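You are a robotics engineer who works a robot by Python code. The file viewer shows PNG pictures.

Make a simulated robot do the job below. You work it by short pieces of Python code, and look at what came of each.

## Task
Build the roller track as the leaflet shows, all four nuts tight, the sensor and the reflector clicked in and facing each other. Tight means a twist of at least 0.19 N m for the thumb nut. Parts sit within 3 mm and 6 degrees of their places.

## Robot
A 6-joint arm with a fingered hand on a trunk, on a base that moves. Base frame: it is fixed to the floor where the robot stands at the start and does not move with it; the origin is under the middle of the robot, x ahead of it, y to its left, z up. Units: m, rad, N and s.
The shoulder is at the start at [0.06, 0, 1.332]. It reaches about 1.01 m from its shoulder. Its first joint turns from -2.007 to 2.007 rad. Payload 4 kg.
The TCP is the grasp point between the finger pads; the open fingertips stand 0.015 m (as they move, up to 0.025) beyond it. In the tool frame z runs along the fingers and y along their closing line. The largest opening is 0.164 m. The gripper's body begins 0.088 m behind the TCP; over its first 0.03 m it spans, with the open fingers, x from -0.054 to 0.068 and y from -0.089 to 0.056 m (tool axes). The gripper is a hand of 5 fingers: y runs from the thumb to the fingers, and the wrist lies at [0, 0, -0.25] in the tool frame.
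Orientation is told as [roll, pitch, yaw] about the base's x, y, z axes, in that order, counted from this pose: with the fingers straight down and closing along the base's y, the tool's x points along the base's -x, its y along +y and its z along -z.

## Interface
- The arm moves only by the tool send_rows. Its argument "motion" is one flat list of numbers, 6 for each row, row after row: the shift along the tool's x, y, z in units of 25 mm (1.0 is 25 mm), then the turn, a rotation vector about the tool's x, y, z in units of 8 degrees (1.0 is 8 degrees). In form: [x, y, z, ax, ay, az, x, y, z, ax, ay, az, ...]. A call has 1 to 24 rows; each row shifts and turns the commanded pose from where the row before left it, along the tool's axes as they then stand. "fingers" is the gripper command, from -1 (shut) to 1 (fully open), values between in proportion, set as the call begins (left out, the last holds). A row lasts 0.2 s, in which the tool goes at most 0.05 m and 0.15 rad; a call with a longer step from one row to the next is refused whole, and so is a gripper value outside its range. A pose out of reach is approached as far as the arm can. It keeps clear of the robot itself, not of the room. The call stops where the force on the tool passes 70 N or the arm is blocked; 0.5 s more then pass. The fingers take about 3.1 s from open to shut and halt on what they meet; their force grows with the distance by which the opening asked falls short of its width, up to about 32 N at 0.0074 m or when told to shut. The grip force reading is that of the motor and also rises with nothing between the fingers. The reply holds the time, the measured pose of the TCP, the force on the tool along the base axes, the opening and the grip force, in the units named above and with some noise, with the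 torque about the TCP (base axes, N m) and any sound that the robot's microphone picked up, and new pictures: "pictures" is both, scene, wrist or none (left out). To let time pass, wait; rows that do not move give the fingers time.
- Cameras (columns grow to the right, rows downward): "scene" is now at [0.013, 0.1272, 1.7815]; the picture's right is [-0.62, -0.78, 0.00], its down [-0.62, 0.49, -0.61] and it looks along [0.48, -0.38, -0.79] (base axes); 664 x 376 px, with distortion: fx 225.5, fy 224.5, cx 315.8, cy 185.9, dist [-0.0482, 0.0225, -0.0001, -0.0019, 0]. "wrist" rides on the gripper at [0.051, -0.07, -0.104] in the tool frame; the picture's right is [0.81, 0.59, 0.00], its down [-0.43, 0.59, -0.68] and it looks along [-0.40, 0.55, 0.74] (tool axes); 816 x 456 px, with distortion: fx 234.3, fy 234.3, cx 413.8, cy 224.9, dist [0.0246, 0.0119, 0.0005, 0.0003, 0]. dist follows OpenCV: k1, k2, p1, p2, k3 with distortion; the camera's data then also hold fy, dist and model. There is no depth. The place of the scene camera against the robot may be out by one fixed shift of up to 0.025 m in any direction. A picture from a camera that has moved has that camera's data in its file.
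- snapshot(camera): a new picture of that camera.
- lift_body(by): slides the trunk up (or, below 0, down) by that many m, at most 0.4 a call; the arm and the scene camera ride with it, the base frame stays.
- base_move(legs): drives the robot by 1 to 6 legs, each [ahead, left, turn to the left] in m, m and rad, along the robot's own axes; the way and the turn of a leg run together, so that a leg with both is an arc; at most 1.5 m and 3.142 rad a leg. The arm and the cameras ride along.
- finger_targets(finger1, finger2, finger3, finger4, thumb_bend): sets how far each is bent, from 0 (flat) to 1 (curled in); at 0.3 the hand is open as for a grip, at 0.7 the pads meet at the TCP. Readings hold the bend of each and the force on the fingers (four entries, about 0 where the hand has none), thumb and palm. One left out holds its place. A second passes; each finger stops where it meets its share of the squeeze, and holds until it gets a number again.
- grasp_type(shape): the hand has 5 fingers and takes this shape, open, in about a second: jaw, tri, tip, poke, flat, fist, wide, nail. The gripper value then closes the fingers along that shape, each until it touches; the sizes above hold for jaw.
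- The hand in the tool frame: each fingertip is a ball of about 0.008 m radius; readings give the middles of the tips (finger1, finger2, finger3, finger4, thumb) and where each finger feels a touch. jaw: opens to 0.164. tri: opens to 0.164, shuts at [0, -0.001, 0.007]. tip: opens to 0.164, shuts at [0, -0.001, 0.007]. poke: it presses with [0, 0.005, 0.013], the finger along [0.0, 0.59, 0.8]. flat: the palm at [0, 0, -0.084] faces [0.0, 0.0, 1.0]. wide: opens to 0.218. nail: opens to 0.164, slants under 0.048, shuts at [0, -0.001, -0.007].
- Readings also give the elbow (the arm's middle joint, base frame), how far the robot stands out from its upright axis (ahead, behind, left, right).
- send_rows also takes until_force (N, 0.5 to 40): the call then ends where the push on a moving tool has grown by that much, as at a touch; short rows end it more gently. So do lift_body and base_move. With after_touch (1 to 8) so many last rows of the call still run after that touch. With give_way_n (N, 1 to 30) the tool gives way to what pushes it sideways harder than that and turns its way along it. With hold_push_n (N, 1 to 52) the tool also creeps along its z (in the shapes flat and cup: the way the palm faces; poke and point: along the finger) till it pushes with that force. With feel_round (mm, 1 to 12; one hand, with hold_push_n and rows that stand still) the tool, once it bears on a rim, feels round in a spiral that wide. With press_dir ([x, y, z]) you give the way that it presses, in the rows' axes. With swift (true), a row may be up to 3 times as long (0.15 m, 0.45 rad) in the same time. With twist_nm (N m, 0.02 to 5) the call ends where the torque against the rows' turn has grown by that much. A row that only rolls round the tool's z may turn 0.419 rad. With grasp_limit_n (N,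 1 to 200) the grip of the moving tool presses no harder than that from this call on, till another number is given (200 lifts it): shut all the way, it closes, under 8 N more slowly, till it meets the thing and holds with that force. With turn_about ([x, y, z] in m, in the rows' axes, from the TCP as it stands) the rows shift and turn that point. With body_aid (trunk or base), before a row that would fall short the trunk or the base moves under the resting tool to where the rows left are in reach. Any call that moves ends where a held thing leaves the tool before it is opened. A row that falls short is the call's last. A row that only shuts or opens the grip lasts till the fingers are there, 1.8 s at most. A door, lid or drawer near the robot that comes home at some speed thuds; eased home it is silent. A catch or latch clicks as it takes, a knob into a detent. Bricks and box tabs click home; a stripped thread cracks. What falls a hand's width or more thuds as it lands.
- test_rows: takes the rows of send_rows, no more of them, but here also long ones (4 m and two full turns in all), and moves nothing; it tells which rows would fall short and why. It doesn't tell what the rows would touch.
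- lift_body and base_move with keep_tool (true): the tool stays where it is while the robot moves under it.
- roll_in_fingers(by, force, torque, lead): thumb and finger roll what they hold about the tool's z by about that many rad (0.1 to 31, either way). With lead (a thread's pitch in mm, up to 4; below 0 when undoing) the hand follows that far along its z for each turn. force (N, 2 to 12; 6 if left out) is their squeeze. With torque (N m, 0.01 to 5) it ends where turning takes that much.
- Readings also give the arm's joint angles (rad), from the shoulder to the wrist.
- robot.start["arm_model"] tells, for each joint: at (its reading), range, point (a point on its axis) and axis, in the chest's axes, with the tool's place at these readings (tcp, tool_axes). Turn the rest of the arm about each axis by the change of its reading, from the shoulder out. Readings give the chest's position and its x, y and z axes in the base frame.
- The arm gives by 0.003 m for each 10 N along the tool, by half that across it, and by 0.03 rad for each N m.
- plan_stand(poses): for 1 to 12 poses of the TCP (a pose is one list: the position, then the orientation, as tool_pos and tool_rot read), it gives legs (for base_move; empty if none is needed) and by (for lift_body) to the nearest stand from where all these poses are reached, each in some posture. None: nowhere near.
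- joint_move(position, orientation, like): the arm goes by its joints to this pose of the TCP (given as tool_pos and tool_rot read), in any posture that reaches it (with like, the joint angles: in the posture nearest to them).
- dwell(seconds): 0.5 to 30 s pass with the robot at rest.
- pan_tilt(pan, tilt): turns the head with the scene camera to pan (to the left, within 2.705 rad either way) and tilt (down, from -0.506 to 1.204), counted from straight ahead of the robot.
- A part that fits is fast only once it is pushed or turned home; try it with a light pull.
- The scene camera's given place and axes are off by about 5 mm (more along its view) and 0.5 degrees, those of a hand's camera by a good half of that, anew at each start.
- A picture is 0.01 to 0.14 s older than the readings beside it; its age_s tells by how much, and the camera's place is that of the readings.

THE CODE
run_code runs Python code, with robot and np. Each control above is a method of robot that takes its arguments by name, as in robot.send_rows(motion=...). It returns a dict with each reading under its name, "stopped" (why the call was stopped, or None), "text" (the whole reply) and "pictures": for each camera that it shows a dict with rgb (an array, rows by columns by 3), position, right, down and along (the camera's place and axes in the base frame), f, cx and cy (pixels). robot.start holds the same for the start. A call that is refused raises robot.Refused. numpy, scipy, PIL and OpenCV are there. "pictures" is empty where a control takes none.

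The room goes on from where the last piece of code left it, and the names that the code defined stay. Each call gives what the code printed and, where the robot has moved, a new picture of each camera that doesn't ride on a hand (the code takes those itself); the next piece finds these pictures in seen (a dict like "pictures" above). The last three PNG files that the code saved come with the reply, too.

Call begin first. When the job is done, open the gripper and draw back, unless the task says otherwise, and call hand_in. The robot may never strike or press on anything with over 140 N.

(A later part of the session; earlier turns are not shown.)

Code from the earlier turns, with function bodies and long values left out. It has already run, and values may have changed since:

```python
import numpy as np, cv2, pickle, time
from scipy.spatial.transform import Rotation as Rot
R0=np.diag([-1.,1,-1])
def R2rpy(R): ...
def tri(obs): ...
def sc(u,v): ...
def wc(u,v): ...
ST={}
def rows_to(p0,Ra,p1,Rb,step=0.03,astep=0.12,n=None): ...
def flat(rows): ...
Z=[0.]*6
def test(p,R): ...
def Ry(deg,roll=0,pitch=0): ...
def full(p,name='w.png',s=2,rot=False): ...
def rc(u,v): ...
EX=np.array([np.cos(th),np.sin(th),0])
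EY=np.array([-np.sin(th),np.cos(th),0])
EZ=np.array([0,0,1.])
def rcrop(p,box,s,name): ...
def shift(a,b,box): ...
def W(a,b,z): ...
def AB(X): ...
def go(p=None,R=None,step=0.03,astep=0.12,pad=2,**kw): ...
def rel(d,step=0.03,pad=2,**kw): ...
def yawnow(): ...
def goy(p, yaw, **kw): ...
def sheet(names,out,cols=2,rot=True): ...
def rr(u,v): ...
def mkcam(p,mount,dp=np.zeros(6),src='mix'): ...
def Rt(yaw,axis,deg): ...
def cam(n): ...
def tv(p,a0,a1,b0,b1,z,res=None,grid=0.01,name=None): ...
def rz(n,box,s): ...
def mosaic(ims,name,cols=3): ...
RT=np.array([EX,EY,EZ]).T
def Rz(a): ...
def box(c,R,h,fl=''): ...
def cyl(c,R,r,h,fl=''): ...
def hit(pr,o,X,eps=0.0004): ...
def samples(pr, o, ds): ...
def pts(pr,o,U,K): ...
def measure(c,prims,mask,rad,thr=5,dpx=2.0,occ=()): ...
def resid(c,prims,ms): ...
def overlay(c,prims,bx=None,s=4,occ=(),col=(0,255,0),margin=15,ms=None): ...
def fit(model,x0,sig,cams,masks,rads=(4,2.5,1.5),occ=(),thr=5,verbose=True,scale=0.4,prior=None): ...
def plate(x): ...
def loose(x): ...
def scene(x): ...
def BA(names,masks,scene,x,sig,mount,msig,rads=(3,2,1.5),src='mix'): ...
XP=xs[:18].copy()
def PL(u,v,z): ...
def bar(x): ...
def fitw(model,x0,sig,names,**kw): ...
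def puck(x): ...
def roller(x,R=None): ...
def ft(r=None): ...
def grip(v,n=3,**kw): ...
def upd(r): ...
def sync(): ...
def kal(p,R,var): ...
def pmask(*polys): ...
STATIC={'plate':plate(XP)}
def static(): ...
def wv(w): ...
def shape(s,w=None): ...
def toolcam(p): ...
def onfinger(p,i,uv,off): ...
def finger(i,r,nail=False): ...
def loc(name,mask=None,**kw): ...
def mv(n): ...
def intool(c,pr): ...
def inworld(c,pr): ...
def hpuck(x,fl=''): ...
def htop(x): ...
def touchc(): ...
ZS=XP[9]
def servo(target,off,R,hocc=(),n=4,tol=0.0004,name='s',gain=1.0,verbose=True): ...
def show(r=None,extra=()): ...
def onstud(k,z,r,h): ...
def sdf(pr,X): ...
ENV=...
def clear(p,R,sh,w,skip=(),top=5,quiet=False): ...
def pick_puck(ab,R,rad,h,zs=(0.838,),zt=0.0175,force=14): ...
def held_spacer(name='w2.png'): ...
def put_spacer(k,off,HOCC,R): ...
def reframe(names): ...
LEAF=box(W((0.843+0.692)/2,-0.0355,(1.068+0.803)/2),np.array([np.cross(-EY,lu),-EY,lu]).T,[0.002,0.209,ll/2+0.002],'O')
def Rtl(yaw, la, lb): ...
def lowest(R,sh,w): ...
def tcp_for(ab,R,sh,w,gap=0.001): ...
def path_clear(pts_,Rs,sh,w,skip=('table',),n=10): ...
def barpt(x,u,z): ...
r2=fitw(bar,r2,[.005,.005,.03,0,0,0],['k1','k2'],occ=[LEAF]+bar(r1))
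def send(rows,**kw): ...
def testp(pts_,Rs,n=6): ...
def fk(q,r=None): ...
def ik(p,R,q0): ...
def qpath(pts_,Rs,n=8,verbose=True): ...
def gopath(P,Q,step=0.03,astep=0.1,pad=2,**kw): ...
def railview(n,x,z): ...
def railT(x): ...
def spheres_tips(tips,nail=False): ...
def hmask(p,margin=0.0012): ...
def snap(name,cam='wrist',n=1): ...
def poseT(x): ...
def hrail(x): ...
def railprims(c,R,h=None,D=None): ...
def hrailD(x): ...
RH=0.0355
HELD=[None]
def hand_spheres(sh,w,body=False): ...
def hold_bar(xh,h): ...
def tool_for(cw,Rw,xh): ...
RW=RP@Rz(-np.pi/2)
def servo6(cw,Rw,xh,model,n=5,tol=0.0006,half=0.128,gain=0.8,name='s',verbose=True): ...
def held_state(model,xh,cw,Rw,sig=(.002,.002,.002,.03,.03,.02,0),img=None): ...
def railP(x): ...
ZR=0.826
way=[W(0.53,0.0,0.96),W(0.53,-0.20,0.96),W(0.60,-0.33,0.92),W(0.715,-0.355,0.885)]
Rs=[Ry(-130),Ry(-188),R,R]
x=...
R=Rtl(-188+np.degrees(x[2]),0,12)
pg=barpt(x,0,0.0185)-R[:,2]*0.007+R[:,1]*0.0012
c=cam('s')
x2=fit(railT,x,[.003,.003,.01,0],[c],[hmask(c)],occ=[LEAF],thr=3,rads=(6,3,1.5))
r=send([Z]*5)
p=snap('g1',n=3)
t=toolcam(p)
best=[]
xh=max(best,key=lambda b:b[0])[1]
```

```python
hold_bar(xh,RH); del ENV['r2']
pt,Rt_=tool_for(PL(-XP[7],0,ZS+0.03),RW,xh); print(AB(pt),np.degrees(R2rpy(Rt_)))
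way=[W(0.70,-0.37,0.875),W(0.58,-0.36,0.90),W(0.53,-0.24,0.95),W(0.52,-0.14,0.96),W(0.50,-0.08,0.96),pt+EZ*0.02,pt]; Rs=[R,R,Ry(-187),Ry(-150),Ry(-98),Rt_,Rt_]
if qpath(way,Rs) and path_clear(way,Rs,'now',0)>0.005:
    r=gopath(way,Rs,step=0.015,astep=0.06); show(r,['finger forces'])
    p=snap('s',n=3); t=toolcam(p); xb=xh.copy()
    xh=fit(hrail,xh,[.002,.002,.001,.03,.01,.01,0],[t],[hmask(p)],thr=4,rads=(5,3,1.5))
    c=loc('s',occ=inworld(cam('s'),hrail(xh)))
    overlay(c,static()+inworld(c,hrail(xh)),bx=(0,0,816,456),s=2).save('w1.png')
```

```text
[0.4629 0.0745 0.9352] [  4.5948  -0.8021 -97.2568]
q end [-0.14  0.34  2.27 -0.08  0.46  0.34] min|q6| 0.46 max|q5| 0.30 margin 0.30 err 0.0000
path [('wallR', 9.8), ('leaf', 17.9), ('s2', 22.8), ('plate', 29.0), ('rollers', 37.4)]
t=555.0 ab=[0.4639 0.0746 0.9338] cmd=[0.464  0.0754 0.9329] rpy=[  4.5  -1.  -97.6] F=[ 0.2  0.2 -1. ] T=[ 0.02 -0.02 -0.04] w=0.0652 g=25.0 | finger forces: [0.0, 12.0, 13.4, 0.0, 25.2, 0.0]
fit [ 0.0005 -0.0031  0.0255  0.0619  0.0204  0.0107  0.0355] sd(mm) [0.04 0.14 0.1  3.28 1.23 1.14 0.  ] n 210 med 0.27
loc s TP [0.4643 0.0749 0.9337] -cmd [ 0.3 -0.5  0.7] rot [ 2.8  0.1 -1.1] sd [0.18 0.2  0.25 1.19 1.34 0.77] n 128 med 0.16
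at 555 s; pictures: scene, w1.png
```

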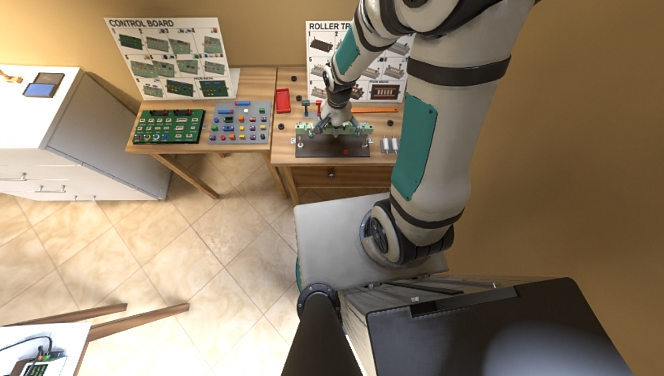

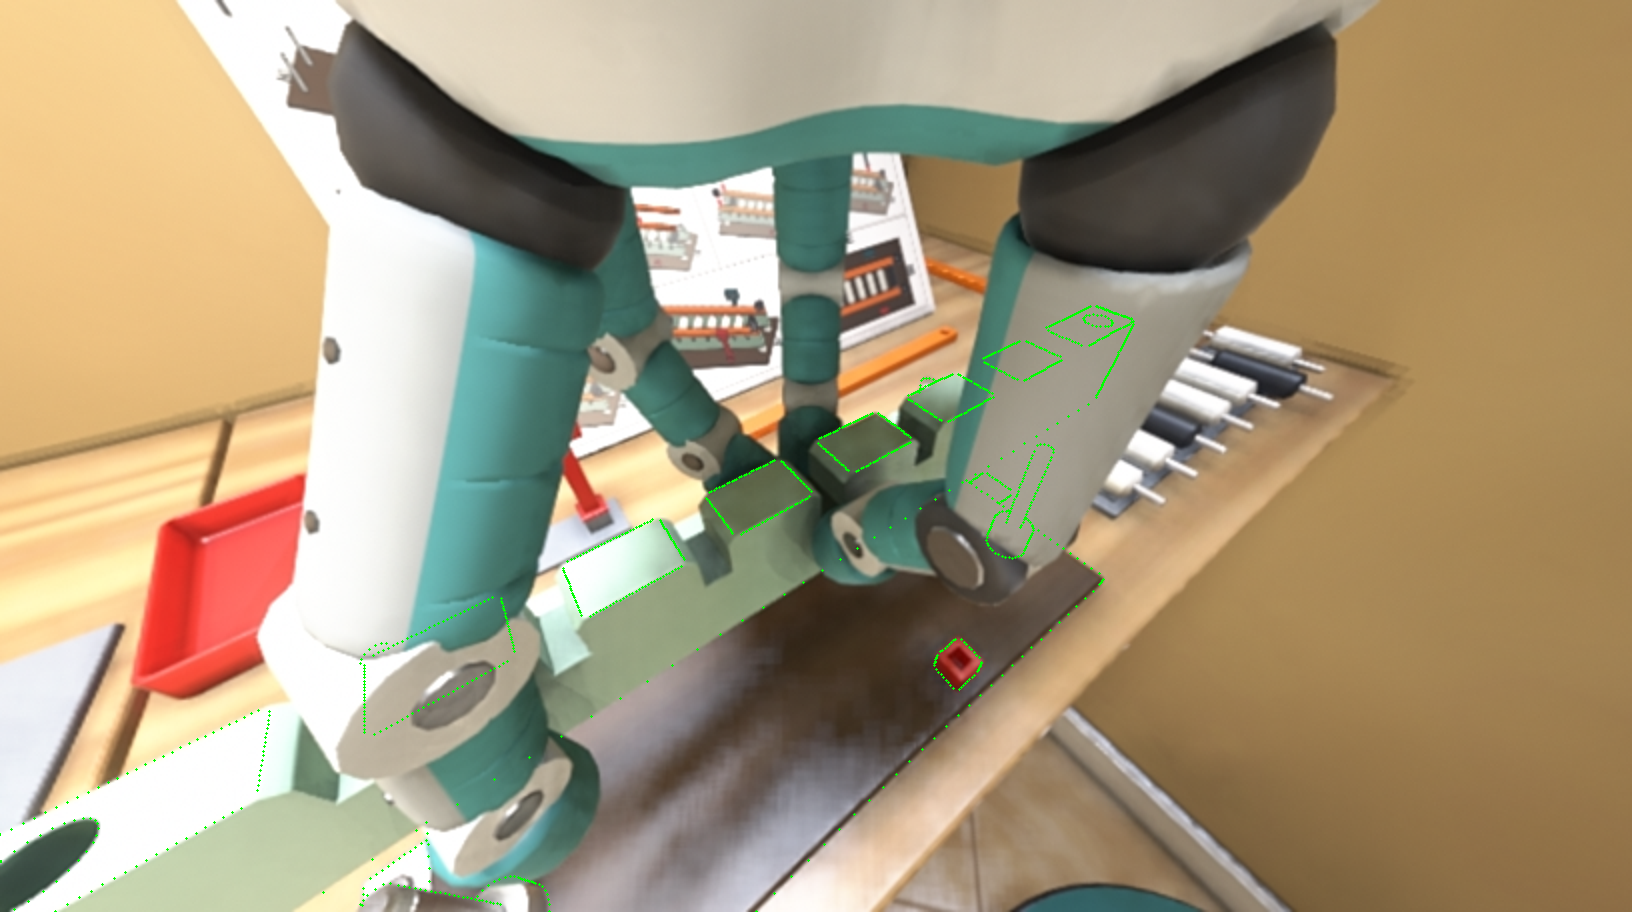

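```python
pt,Rt_=tool_for(PL(-XP[7],0,ZS+0.007),RW,xh)
show(go(pt,Rt_,step=0.005))
xh=held_state(hrail,xh,PL(-XP[7],0,ZS),RW)
c=servo6(PL(-XP[7],0,ZS+0.004),RW,xh,hrail,n=6)
r=rel(-EZ*0.011,step=0.001,until_force=2); show(r)
x_=held_state(hrail,xh,PL(-XP[7],0,ZS),RW,img='w1.png')
```

```text
t=556.6 ab=[0.4637 0.0741 0.9126] cmd=[0.4628 0.0744 0.9123] rpy=[  3.8  -1.5 -97. ] F=[ 0.3 -0.3 -1.2] T=[0.01 0.   0.01] w=0.0652 g=25.0
 in hand d [-0.  -0.1  0.   2.6 -0.5 -0.1] ends rel. target [array([ 0.6, -1.3,  5.7]), array([ 1.1, -1.3,  7. ])]
 ends err mm [-0.6  1.3 -1.7] [-1.1  1.3 -3. ] rot mrad [ 5.2  2.3 -2. ]
 ends err mm [-0.1 -0.4 -0.2] [-0.5 -0.4  0.2] rot mrad [-1.5  1.7 -1.6]
 ends err mm [-0.1 -0.6  0.8] [-0.4 -0.6  1.1] rot mrad [-1.1  0.4 -1. ]
 ends err mm [ 0.4  0.5 -1.1] [ 0.   0.5 -0.6] rot mrad [-2.1  1.7 -1.4]
 ends err mm [ 0.2 -1.2 -0.9] [-0.4 -1.2 -0.4] rot mrad [-1.8 -7.9 -2.2]
 ends err mm [-0.8 -0.1  0.6] [ 0.9 -0.1  0.5] rot mrad [ 0.3 -0.8  6.8]
 ends err mm [ 0.6 -0.2 -0.3] [ 0.1 -0.2 -0.5] rot mrad [ 0.5 -0.9 -2. ]
t=564.9 ab=[0.4638 0.0737 0.899 ] cmd=[0.4625 0.0745 0.8987] rpy=[  3.6  -1.2 -97.1] F=[ 0.  -0.3 -1.1] T=[-0.02 -0.   -0.03] w=0.0652 g=25.3
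 in hand d [-0.   0.2  0.  -2.   2.1 -1.6] ends rel. target [array([-0.7, -0.5, -7. ]), array([ 0.2, -0.5, -7.3])]
at 565 s; pictures: scene, w1.png
```

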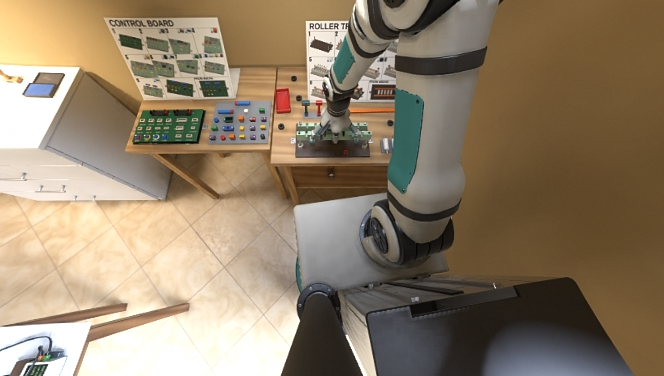

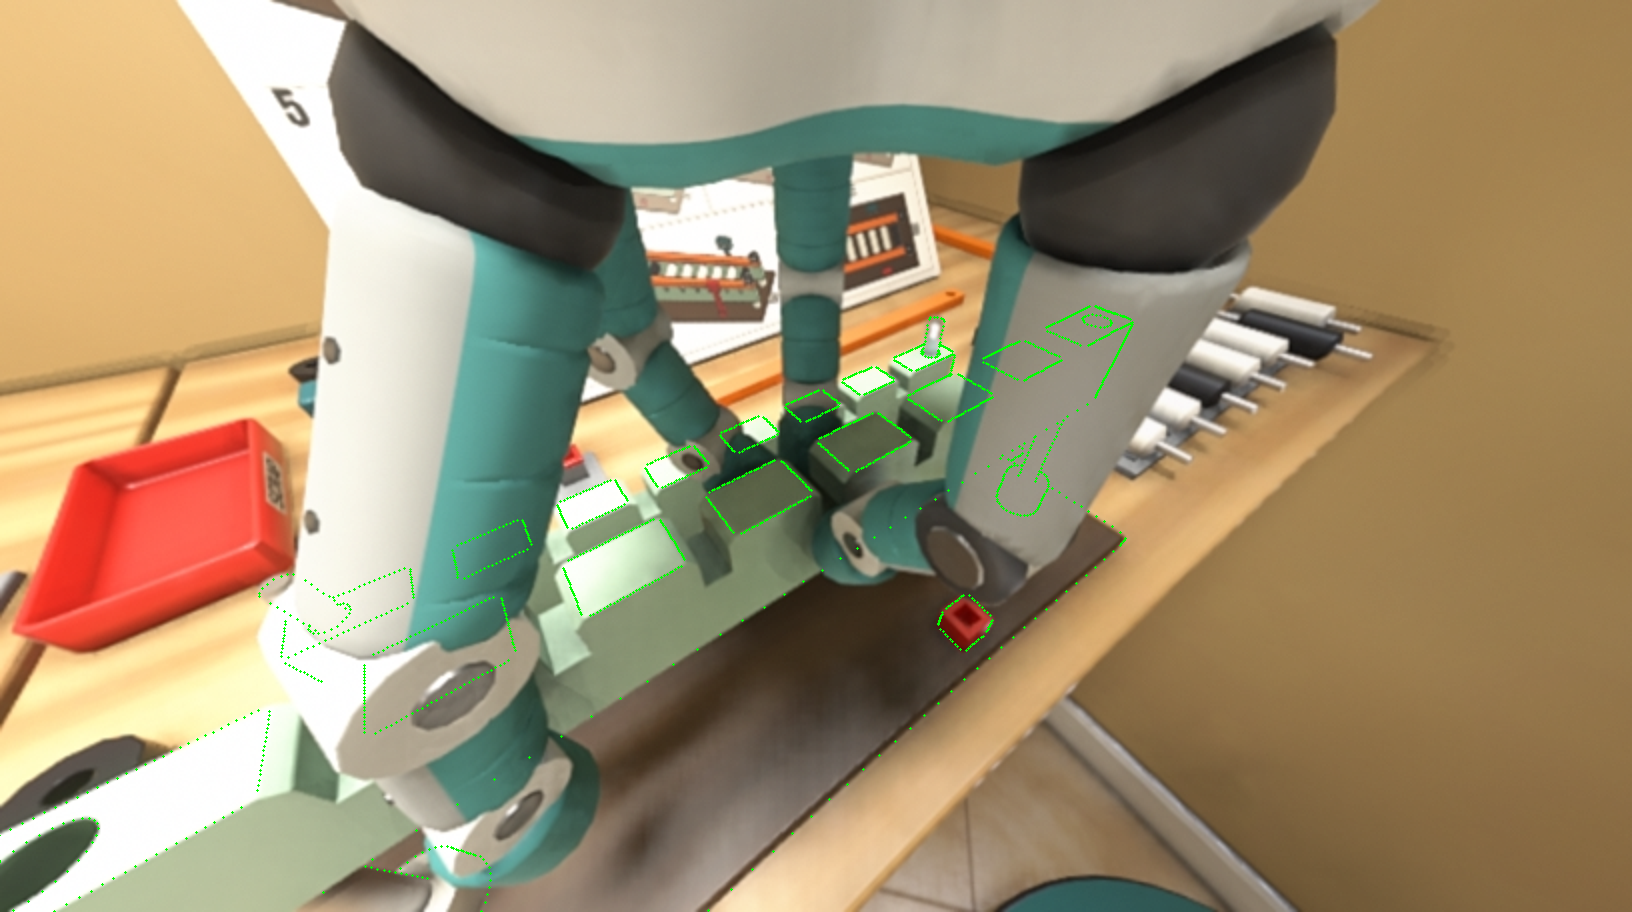

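```python
pt,Rt_=tool_for(PL(-XP[7],0,ZR+0.004),RW,xh)
r=go(pt,None,step=0.003,until_force=6); show(r)
if not r['stopped']: r=rel(-EZ*0.008,step=0.001,until_force=4); show(r)
x_=held_state(hrail,xh,PL(-XP[7],0,ZR),RW)
if abs(ST['p'][2]-(pt[2]-0.004))<0.0025:
    r=grip(wv(0.034),n=6); show(r); HELD[0]=None
    r=rel(EZ*0.08,step=0.01,until_force=5); show(r)
    STATIC['railF']=railP([-XP[7],0,ZR,0])
    shape('wide'); show(go(W(0.46,0.07,0.97),Ry(-62)))
    snap('s',n=2); c=loc('s')
    for s in(-1,1): fit(railP,[s*XP[7],0,ZR,0],[.001,.001,.002,.005],[c],[hmask(c)],thr=4)
    overlay(c,static(),bx=(200,150,616,400),s=4).save('w1.png')
```

```text
t=568.5 ab=[0.4625 0.0736 0.8565] cmd=[0.4628 0.0744 0.8557] rpy=[  3.6  -1.3 -97.1] F=[ 0.1  0.7 -0.6] T=[ 0.   -0.03  0.  ] w=0.0652 g=25.4
t=570.4 ab=[0.4619 0.0738 0.8527] cmd=[0.4619 0.0738 0.8527] rpy=[  3.6  -1.3 -97.1] F=[1.1 0.9 0.8] T=[ 0.01  0.01 -0.02] w=0.0652 g=26.6 STOP: stopped in row 7: the force on the tool changed by as much as was asked
 in hand d [-0.1  0.5 -0.2 -8.3  0.4  2.5] ends rel. target [array([-0.3,  0.4,  0.2]), array([-0.5,  0.4,  0.4])]
t=572.7 ab=[0.4615 0.0765 0.8512] cmd=[0.4619 0.0738 0.8527] rpy=[  3.7  -1.2 -97.1] F=[0.2 0.1 0.2] T=[ 0.02 -0.02  0.  ] w=0.0345 g=0.0
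t=576.5 ab=[0.46   0.0762 0.9319] cmd=[0.4609 0.075  0.9323] rpy=[  3.7  -1.2 -97.1] F=[-0.2 -0.1  0.3] T=[0.01 0.01 0.  ] w=0.0345 g=0.0
t=579.5 ab=[0.4596 0.0684 0.9705] cmd=[0.4598 0.0694 0.9702] rpy=[  0.   -0.2 -62.1] F=[-0.1 -0.   0.3] T=[-0.01 -0.01 -0.02] w=0.2161 g=0.0
loc s TP [0.4606 0.0688 0.9698] -cmd [ 0.8 -0.6 -0.4] rot [-0.9  0.7  1.7] sd [0.14 0.16 0.12 0.9  1.04 0.52] n 867 med 0.23
fit [-0.0362  0.0001  0.8261 -0.0015] sd(mm) [0.07 0.06 0.16 0.5 ] n 336 med 0.14
fit [ 0.036  -0.0003  0.8261  0.0015] sd(mm) [0.13 0.08 0.18 0.7 ] n 329 med 0.16
at 579 s; pictures: scene, w1.png
```

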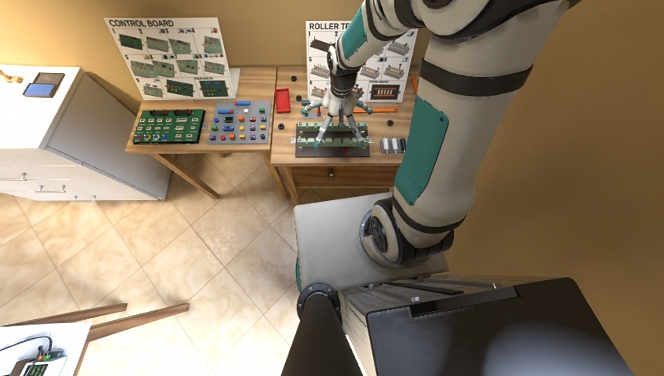

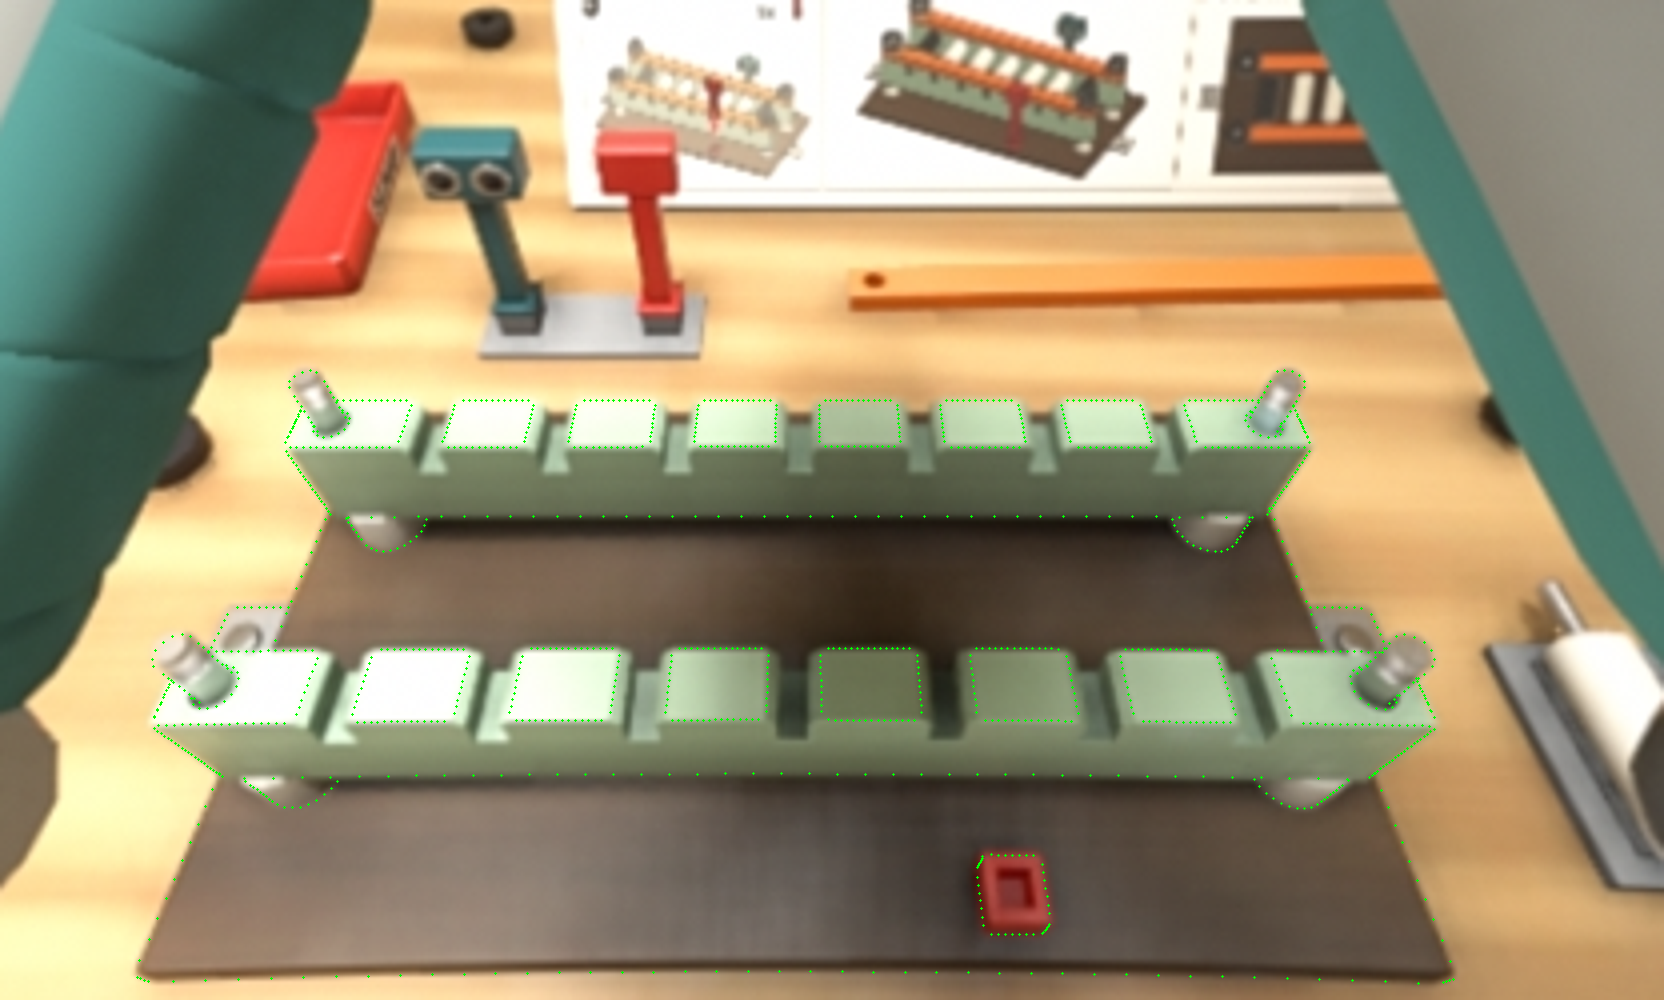

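```python
show(go(W(0.49,-0.20,0.93),Ry(-110))); 
shape('tip',0.026)
R=Ry(-188)
show(go(W(0.468,-0.2143,0.875),R,step=0.015))
p=snap('ro',n=3); c=loc('ro')
def rollerW(c,R,r=0.01,h=0.024,ra=0.0027,ha=0.0425): return [cyl(c,R,r,h,'s'),cyl(c,R,ra,ha,'s')]
RAX=np.array([[0,0,1],[0,1,0],[-1,0,0.]])
def rollerT(x): return rollerW(W(*x[:3]),RT@Rz(x[3])@RAX)
ROL=[np.array([0.468,-0.1422-0.036*i,0.8163,0.0037]) for i in range(7)]
overlay(c,sum([rollerT(x) for x in ROL],[]),bx=(200,100,816,456),s=3).save('w1.png')
for i in range(7): ENV['ro%d'%i]=rollerT(ROL[i])
ENV.pop('rollers',None)
for w in(0.022,0.024,0.026):
  for g in(2,4,5,6,7):
    p_=W(*ROL[2][:3])+EZ*(0.007+g/1000)+R[:,1]*(0.096*(0.008+w/2))
    print(w,g,[(k,round(float(v)*1000,1)) for k,v in clear(p_,R,'tip',w,quiet=True,top=3)])
```

```text
t=582.1 ab=[ 0.49   -0.1995  0.9306] cmd=[ 0.49   -0.1997  0.9303] rpy=[   0.2    0.  -109.8] F=[-0.1 -0.9  0.2] T=[-0.02 -0.    0.01] w=0.2161 g=0.1
t=591.8 ab=[ 0.4669 -0.2141  0.8758] cmd=[ 0.4675 -0.2142  0.8754] rpy=[  0.   -0.2 171.6] F=[ 0.1 -0.6 -0. ] T=[-0.02 -0.   -0.01] w=0.0254 g=0.0
loc ro TP [ 0.4666 -0.2133  0.8755] -cmd [-0.8  0.9  0.1] rot [-0.8  0.6 -2.5] sd [0.8 0.8 0.8 1.5 1.5 1.5] n 0 med None
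0.022 2 [('ro1', -3.0), ('ro3', -2.0), ('ro2', -0.7)]
0.022 4 [('ro1', -1.6), ('ro3', -0.8), ('ro2', -0.4)]
0.022 5 [('ro1', -0.9), ('ro2', -0.1), ('ro3', -0.1)]
0.022 6 [('ro1', -0.2), ('ro2', 0.2), ('ro3', 0.5)]
0.022 7 [('ro1', 0.5), ('ro2', 0.5), ('ro3', 1.1)]
0.024 2 [('ro1', -3.6), ('ro3', -2.7), ('ro2', 0.2)]
0.024 4 [('ro1', -2.2), ('ro3', -1.4), ('ro2', 0.5)]
0.024 5 [('ro1', -1.5), ('ro3', -0.8), ('ro2', 0.7)]
0.024 6 [('ro1', -0.8), ('ro3', -0.2), ('ro2', 1.0)]
0.024 7 [('ro1', -0.2), ('ro3', 0.4), ('ro2', 1.4)]
0.026 2 [('ro1', -4.3), ('ro3', -3.4), ('ro2', 1.1)]
0.026 4 [('ro1', -2.9), ('ro3', -2.1), ('ro2', 1.4)]
0.026 5 [('ro1', -2.1), ('ro3', -1.5), ('ro2', 1.6)]
0.026 6 [('ro1', -1.5), ('ro3', -0.9), ('ro2', 1.9)]
0.026 7 [('ro1', -0.8), ('ro3', -0.3), ('ro2', 2.2)]
at 592 s; pictures: scene, w1.png
```

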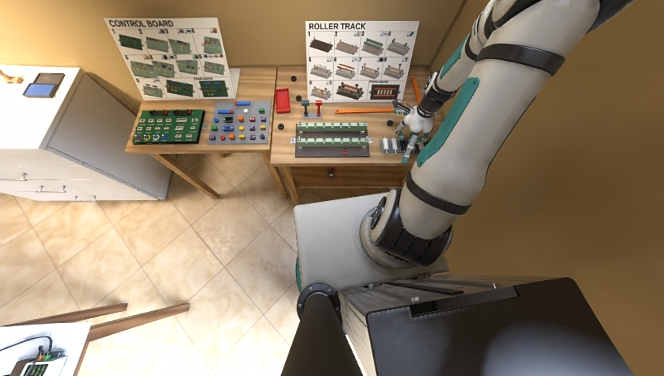

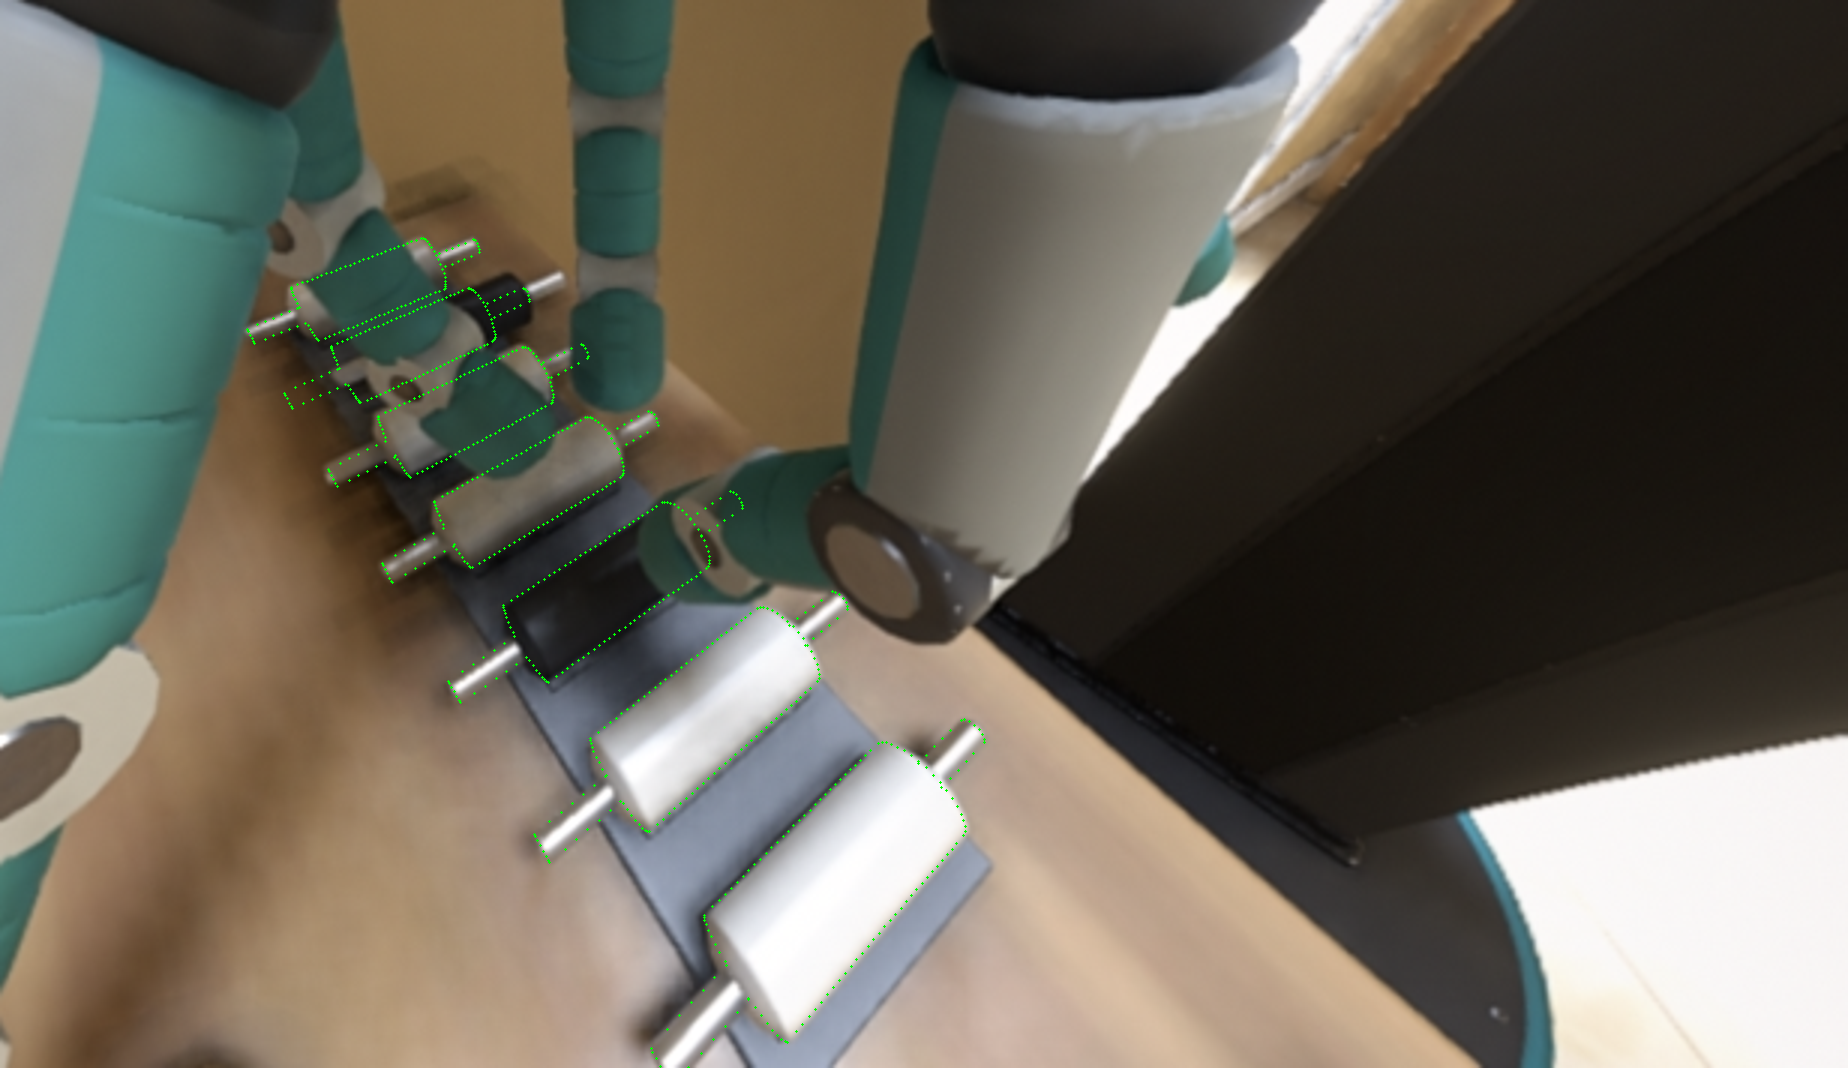

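```python
ROL[5][0]-=0.014
c=cam('ro'); m=hmask(c)
def rollerD(x): return rollerW(W(*x[:3]),RT@Rz(x[3])@RAX,*x[4:8])
for i in (0,1): fit(rollerD,[*ROL[i],0.01,0.024,0.0027,0.0425],[.002,.002,0,.02,.0005,.001,0,.001],[c],[m])
def fit_rollers(c,idx,sig=0.002,verbose=True):
    m=hmask(c); out={}
    for i in idx:
        occ=sum([rollerT(ROL[j]) for j in range(7) if j!=i and 'ro%d'%j in ENV],[])
        out[i]=fit(rollerT,ROL[i],[sig,sig,0,.01],[c],[m],occ=occ,thr=4,rads=(3,2,1.5),verbose=verbose)
    return out
o=fit_rollers(c,range(7))
ROL[5][0]=o[5][0]; ENV['ro5']=rollerT(ROL[5])
db=np.mean([o[i][1]-ROL[i][1] for i in(0,1,2,3)]); da=np.mean([o[i][0]-ROL[i][0] for i in(0,1,2,3)]); print(da,db)
ST['cp']=c['TP']-W(da,db,0)
grip(wv(0.024),n=3)
R=Ry(-188+0.2)
def rgrasp(i,g,w): return W(*ROL[i][:3])+EZ*(0.007+g)+R[:,1]*(0.096*(0.008+w/2))
show(go(rgrasp(2,0.016,0.024),R,step=0.006))
def align_rollers(idx,tgt,n=3,tol=0.0005):
    for k in range(n+1):
        snap('s',n=2); c=cam('s'); o=fit_rollers(c,idx,verbose=False)
        d=np.median([o[i][:2]-ROL[i][:2] for i in idx],0); ST['cp']=c['TP']-W(*d,0); ST['P']=0.05; e=AB(tgt-ST['cp']); print(' err',np.round(e*1000,1),[np.round((o[i][:2]-ROL[i][:2]-d)*1000,1) for i in idx])
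        if (abs(e[1])<tol and abs(e[0])<2*tol) or k==n: break
        rel(W(*e)*0.8,pad=3)
    return c,o
c,o=align_rollers([0,1,2,3],rgrasp(2,0.016,0.024))
overlay(c,sum([rollerT(x) for x in o.values()],[]),bx=(280,150,620,456),s=4).save('w1.png')
```

```text
fit [ 0.4678 -0.1421  0.8163  0.0024  0.01    0.0242  0.0027  0.0429] sd(mm) [0.08 0.03 0.   2.02 0.03 0.09 0.   0.25] n 122 med 0.12
fit [ 0.468  -0.178   0.8163  0.0011  0.01    0.0242  0.0027  0.0424] sd(mm) [0.12 0.05 0.   3.09 0.05 0.12 0.   0.2 ] n 106 med 0.17
fit [ 0.4677 -0.1421  0.8163  0.0019] sd(mm) [0.09 0.03 0.   2.03] n 119 med 0.17
fit [ 0.468  -0.178   0.8163  0.0017] sd(mm) [0.1  0.05 0.   3.02] n 102 med 0.18
fit [ 0.4681 -0.2142  0.8163  0.0006] sd(mm) [0.14 0.08 0.   4.78] n 72 med 0.19
fit [ 0.4682 -0.2504  0.8163  0.0047] sd(mm) [0.12 0.09 0.   3.93] n 101 med 0.21
fit [ 0.4681 -0.2873  0.8163 -0.0007] sd(mm) [0.18 0.15 0.   5.04] n 62 med 0.35
fit [ 0.4529 -0.3222  0.8163  0.0013] sd(mm) [0.18 0.21 0.   6.18] n 57 med 0.18
fit [ 0.4685 -0.3581  0.8163  0.0026] sd(mm) [0.22 0.23 0.   5.76] n 52 med 0.16
-1.8550959039562165e-05 3.834035633652755e-05
t=594.5 ab=[ 0.4687 -0.2175  0.8402] cmd=[ 0.4682 -0.2165  0.8395] rpy=[  0.1   0.3 172.2] F=[ 0.1  0.5 -0.3] T=[-0.    0.01  0.  ] w=0.0234 g=0.1
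 err [-0.9  1.3 -1. ] [array([-0.4,  0.1]), array([0.1, 0.3]), array([-0.1, -0.1]), array([ 0.4, -0.5])]
 err [0.8 0.5 2.1] [array([-0.1, -0.3]), array([-0.6, -0.5]), array([0.1, 0.3]), array([0.3, 0.3])]
 err [0.1 0.  0.3] [array([ 0.1, -0.8]), array([-0.4, -0.1]), array([0.2, 0.2]), array([-0.1,  0.1])]
at 596 s; pictures: scene, w1.png
```

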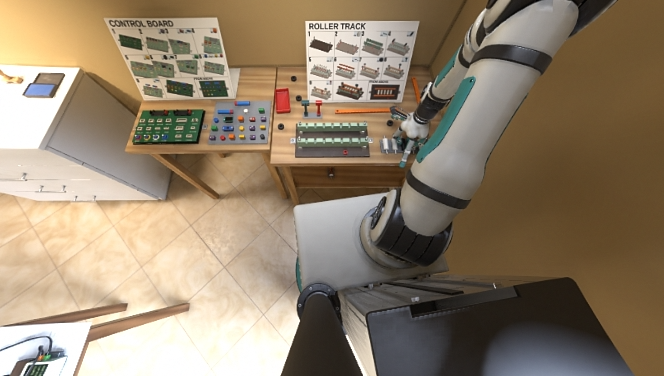

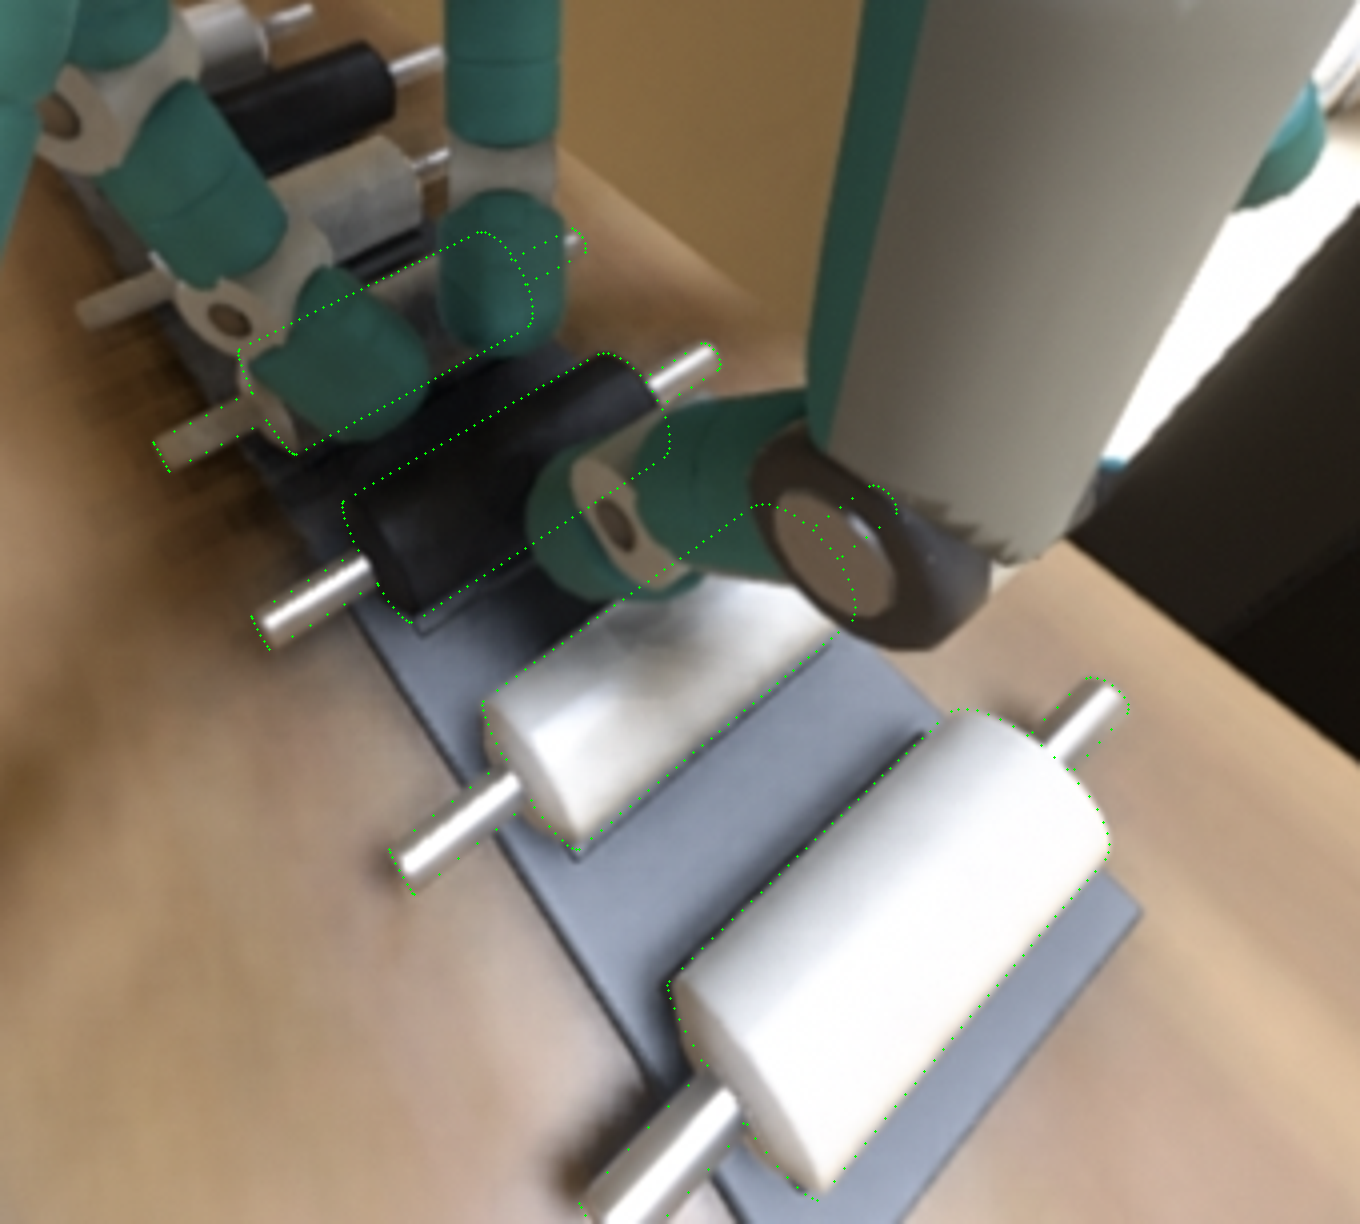

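```python
r=go(rgrasp(2,0.0035,0.024),None,step=0.001,until_force=1.5); show(r,['touch','finger forces'])
snap('s',n=2); c=cam('s'); o=fit_rollers(c,[0,1,2,3],verbose=False)
for i in o: print(i,np.round((o[i]-ROL[i])*1000,1),np.round(intool(c,rollerT(o[i]))[0][1]*1000,1))
overlay(c,sum([rollerT(x) for x in o.values()],[]),bx=(280,150,620,456),s=4).save('w1.png')
```

```text
t=599.5 ab=[ 0.4678 -0.2154  0.829 ] cmd=[ 0.468  -0.2161  0.8269] rpy=[  0.1   0.3 172.2] F=[0.  0.1 0.1] T=[ 0.   -0.02  0.  ] w=0.0234 g=0.1 | finger forces: [0.1, 0.1, 0.2, 0.0, 0.0, 0.1]
0 [-1.   0.4  0.  -3.4] [ -1.  -73.7  13. ]
1 [-0.5  0.1  0.   2.1] [ -0.7 -37.4  13.1]
2 [-0.8 -0.1  0.  -9.3] [-1.1 -1.2 13.1]
3 [-0.1 -1.7  0.  -3.6] [-0.7 36.4 13.2]
at 600 s; pictures: scene, w1.png
```

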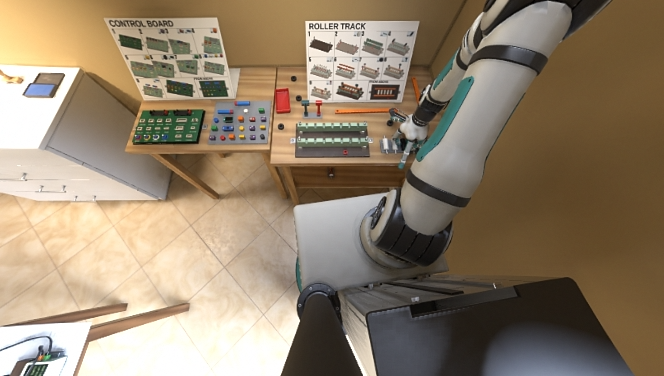

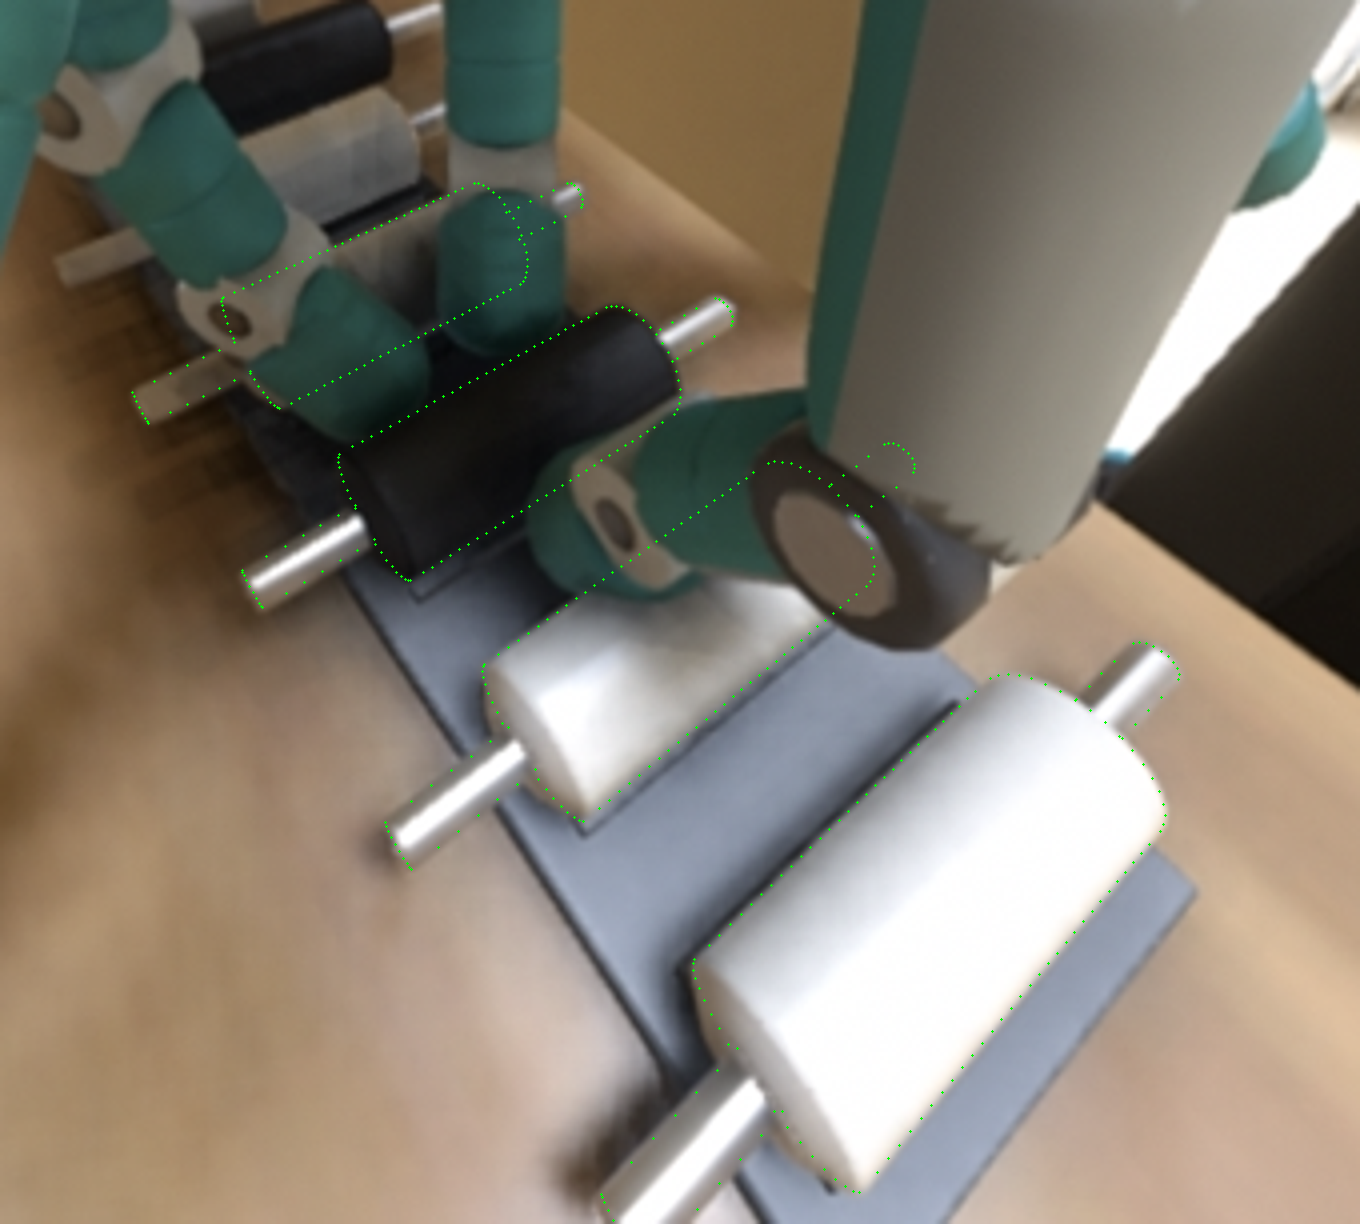

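```python
r=rel(-EZ*0.0025,step=0.0008,until_force=1.5); show(r,['touch','finger forces'])
snap('s',n=2); c=cam('s'); o=fit_rollers(c,[0,1,2,3],verbose=False)
for i in o: print(i,np.round((o[i]-ROL[i])*1000,1),np.round(intool(c,rollerT(o[i]))[0][1]*1000,1))
overlay(c,sum([rollerT(x) for x in o.values()],[]),bx=(280,150,620,456),s=4).save('w1.png')
```

```text
t=600.8 ab=[ 0.4688 -0.2143  0.8267] cmd=[ 0.4688 -0.2143  0.8267] rpy=[  0.1   0.3 172.2] F=[-1.   0.5  0.6] T=[-0.01  0.02  0.02] w=0.0238 g=0.1 STOP: stopped in row 4: the force on the tool changed by as much as was asked | finger forces: [0.0, 0.5, 0.4, 0.0, 0.4, 0.0] | touch: [None, [0.0166, 0.0286, 0.0037], [-0.0168, 0.0289, 0.0047], None, [0.0002, -0.029, 0.007]]
0 [ 1.2  0.8  0.  -3.6] [  0.7 -73.4  10.6]
1 [ 0.4 -0.1  0.   3. ] [ -0.2 -36.6  10.7]
2 [  1.3   1.4   0.  -12.1] [ 0.6 -2.  10.7]
3 [1.2 0.6 0.  2. ] [ 0.3 34.8 10.8]
at 601 s; pictures: scene, w1.png
```

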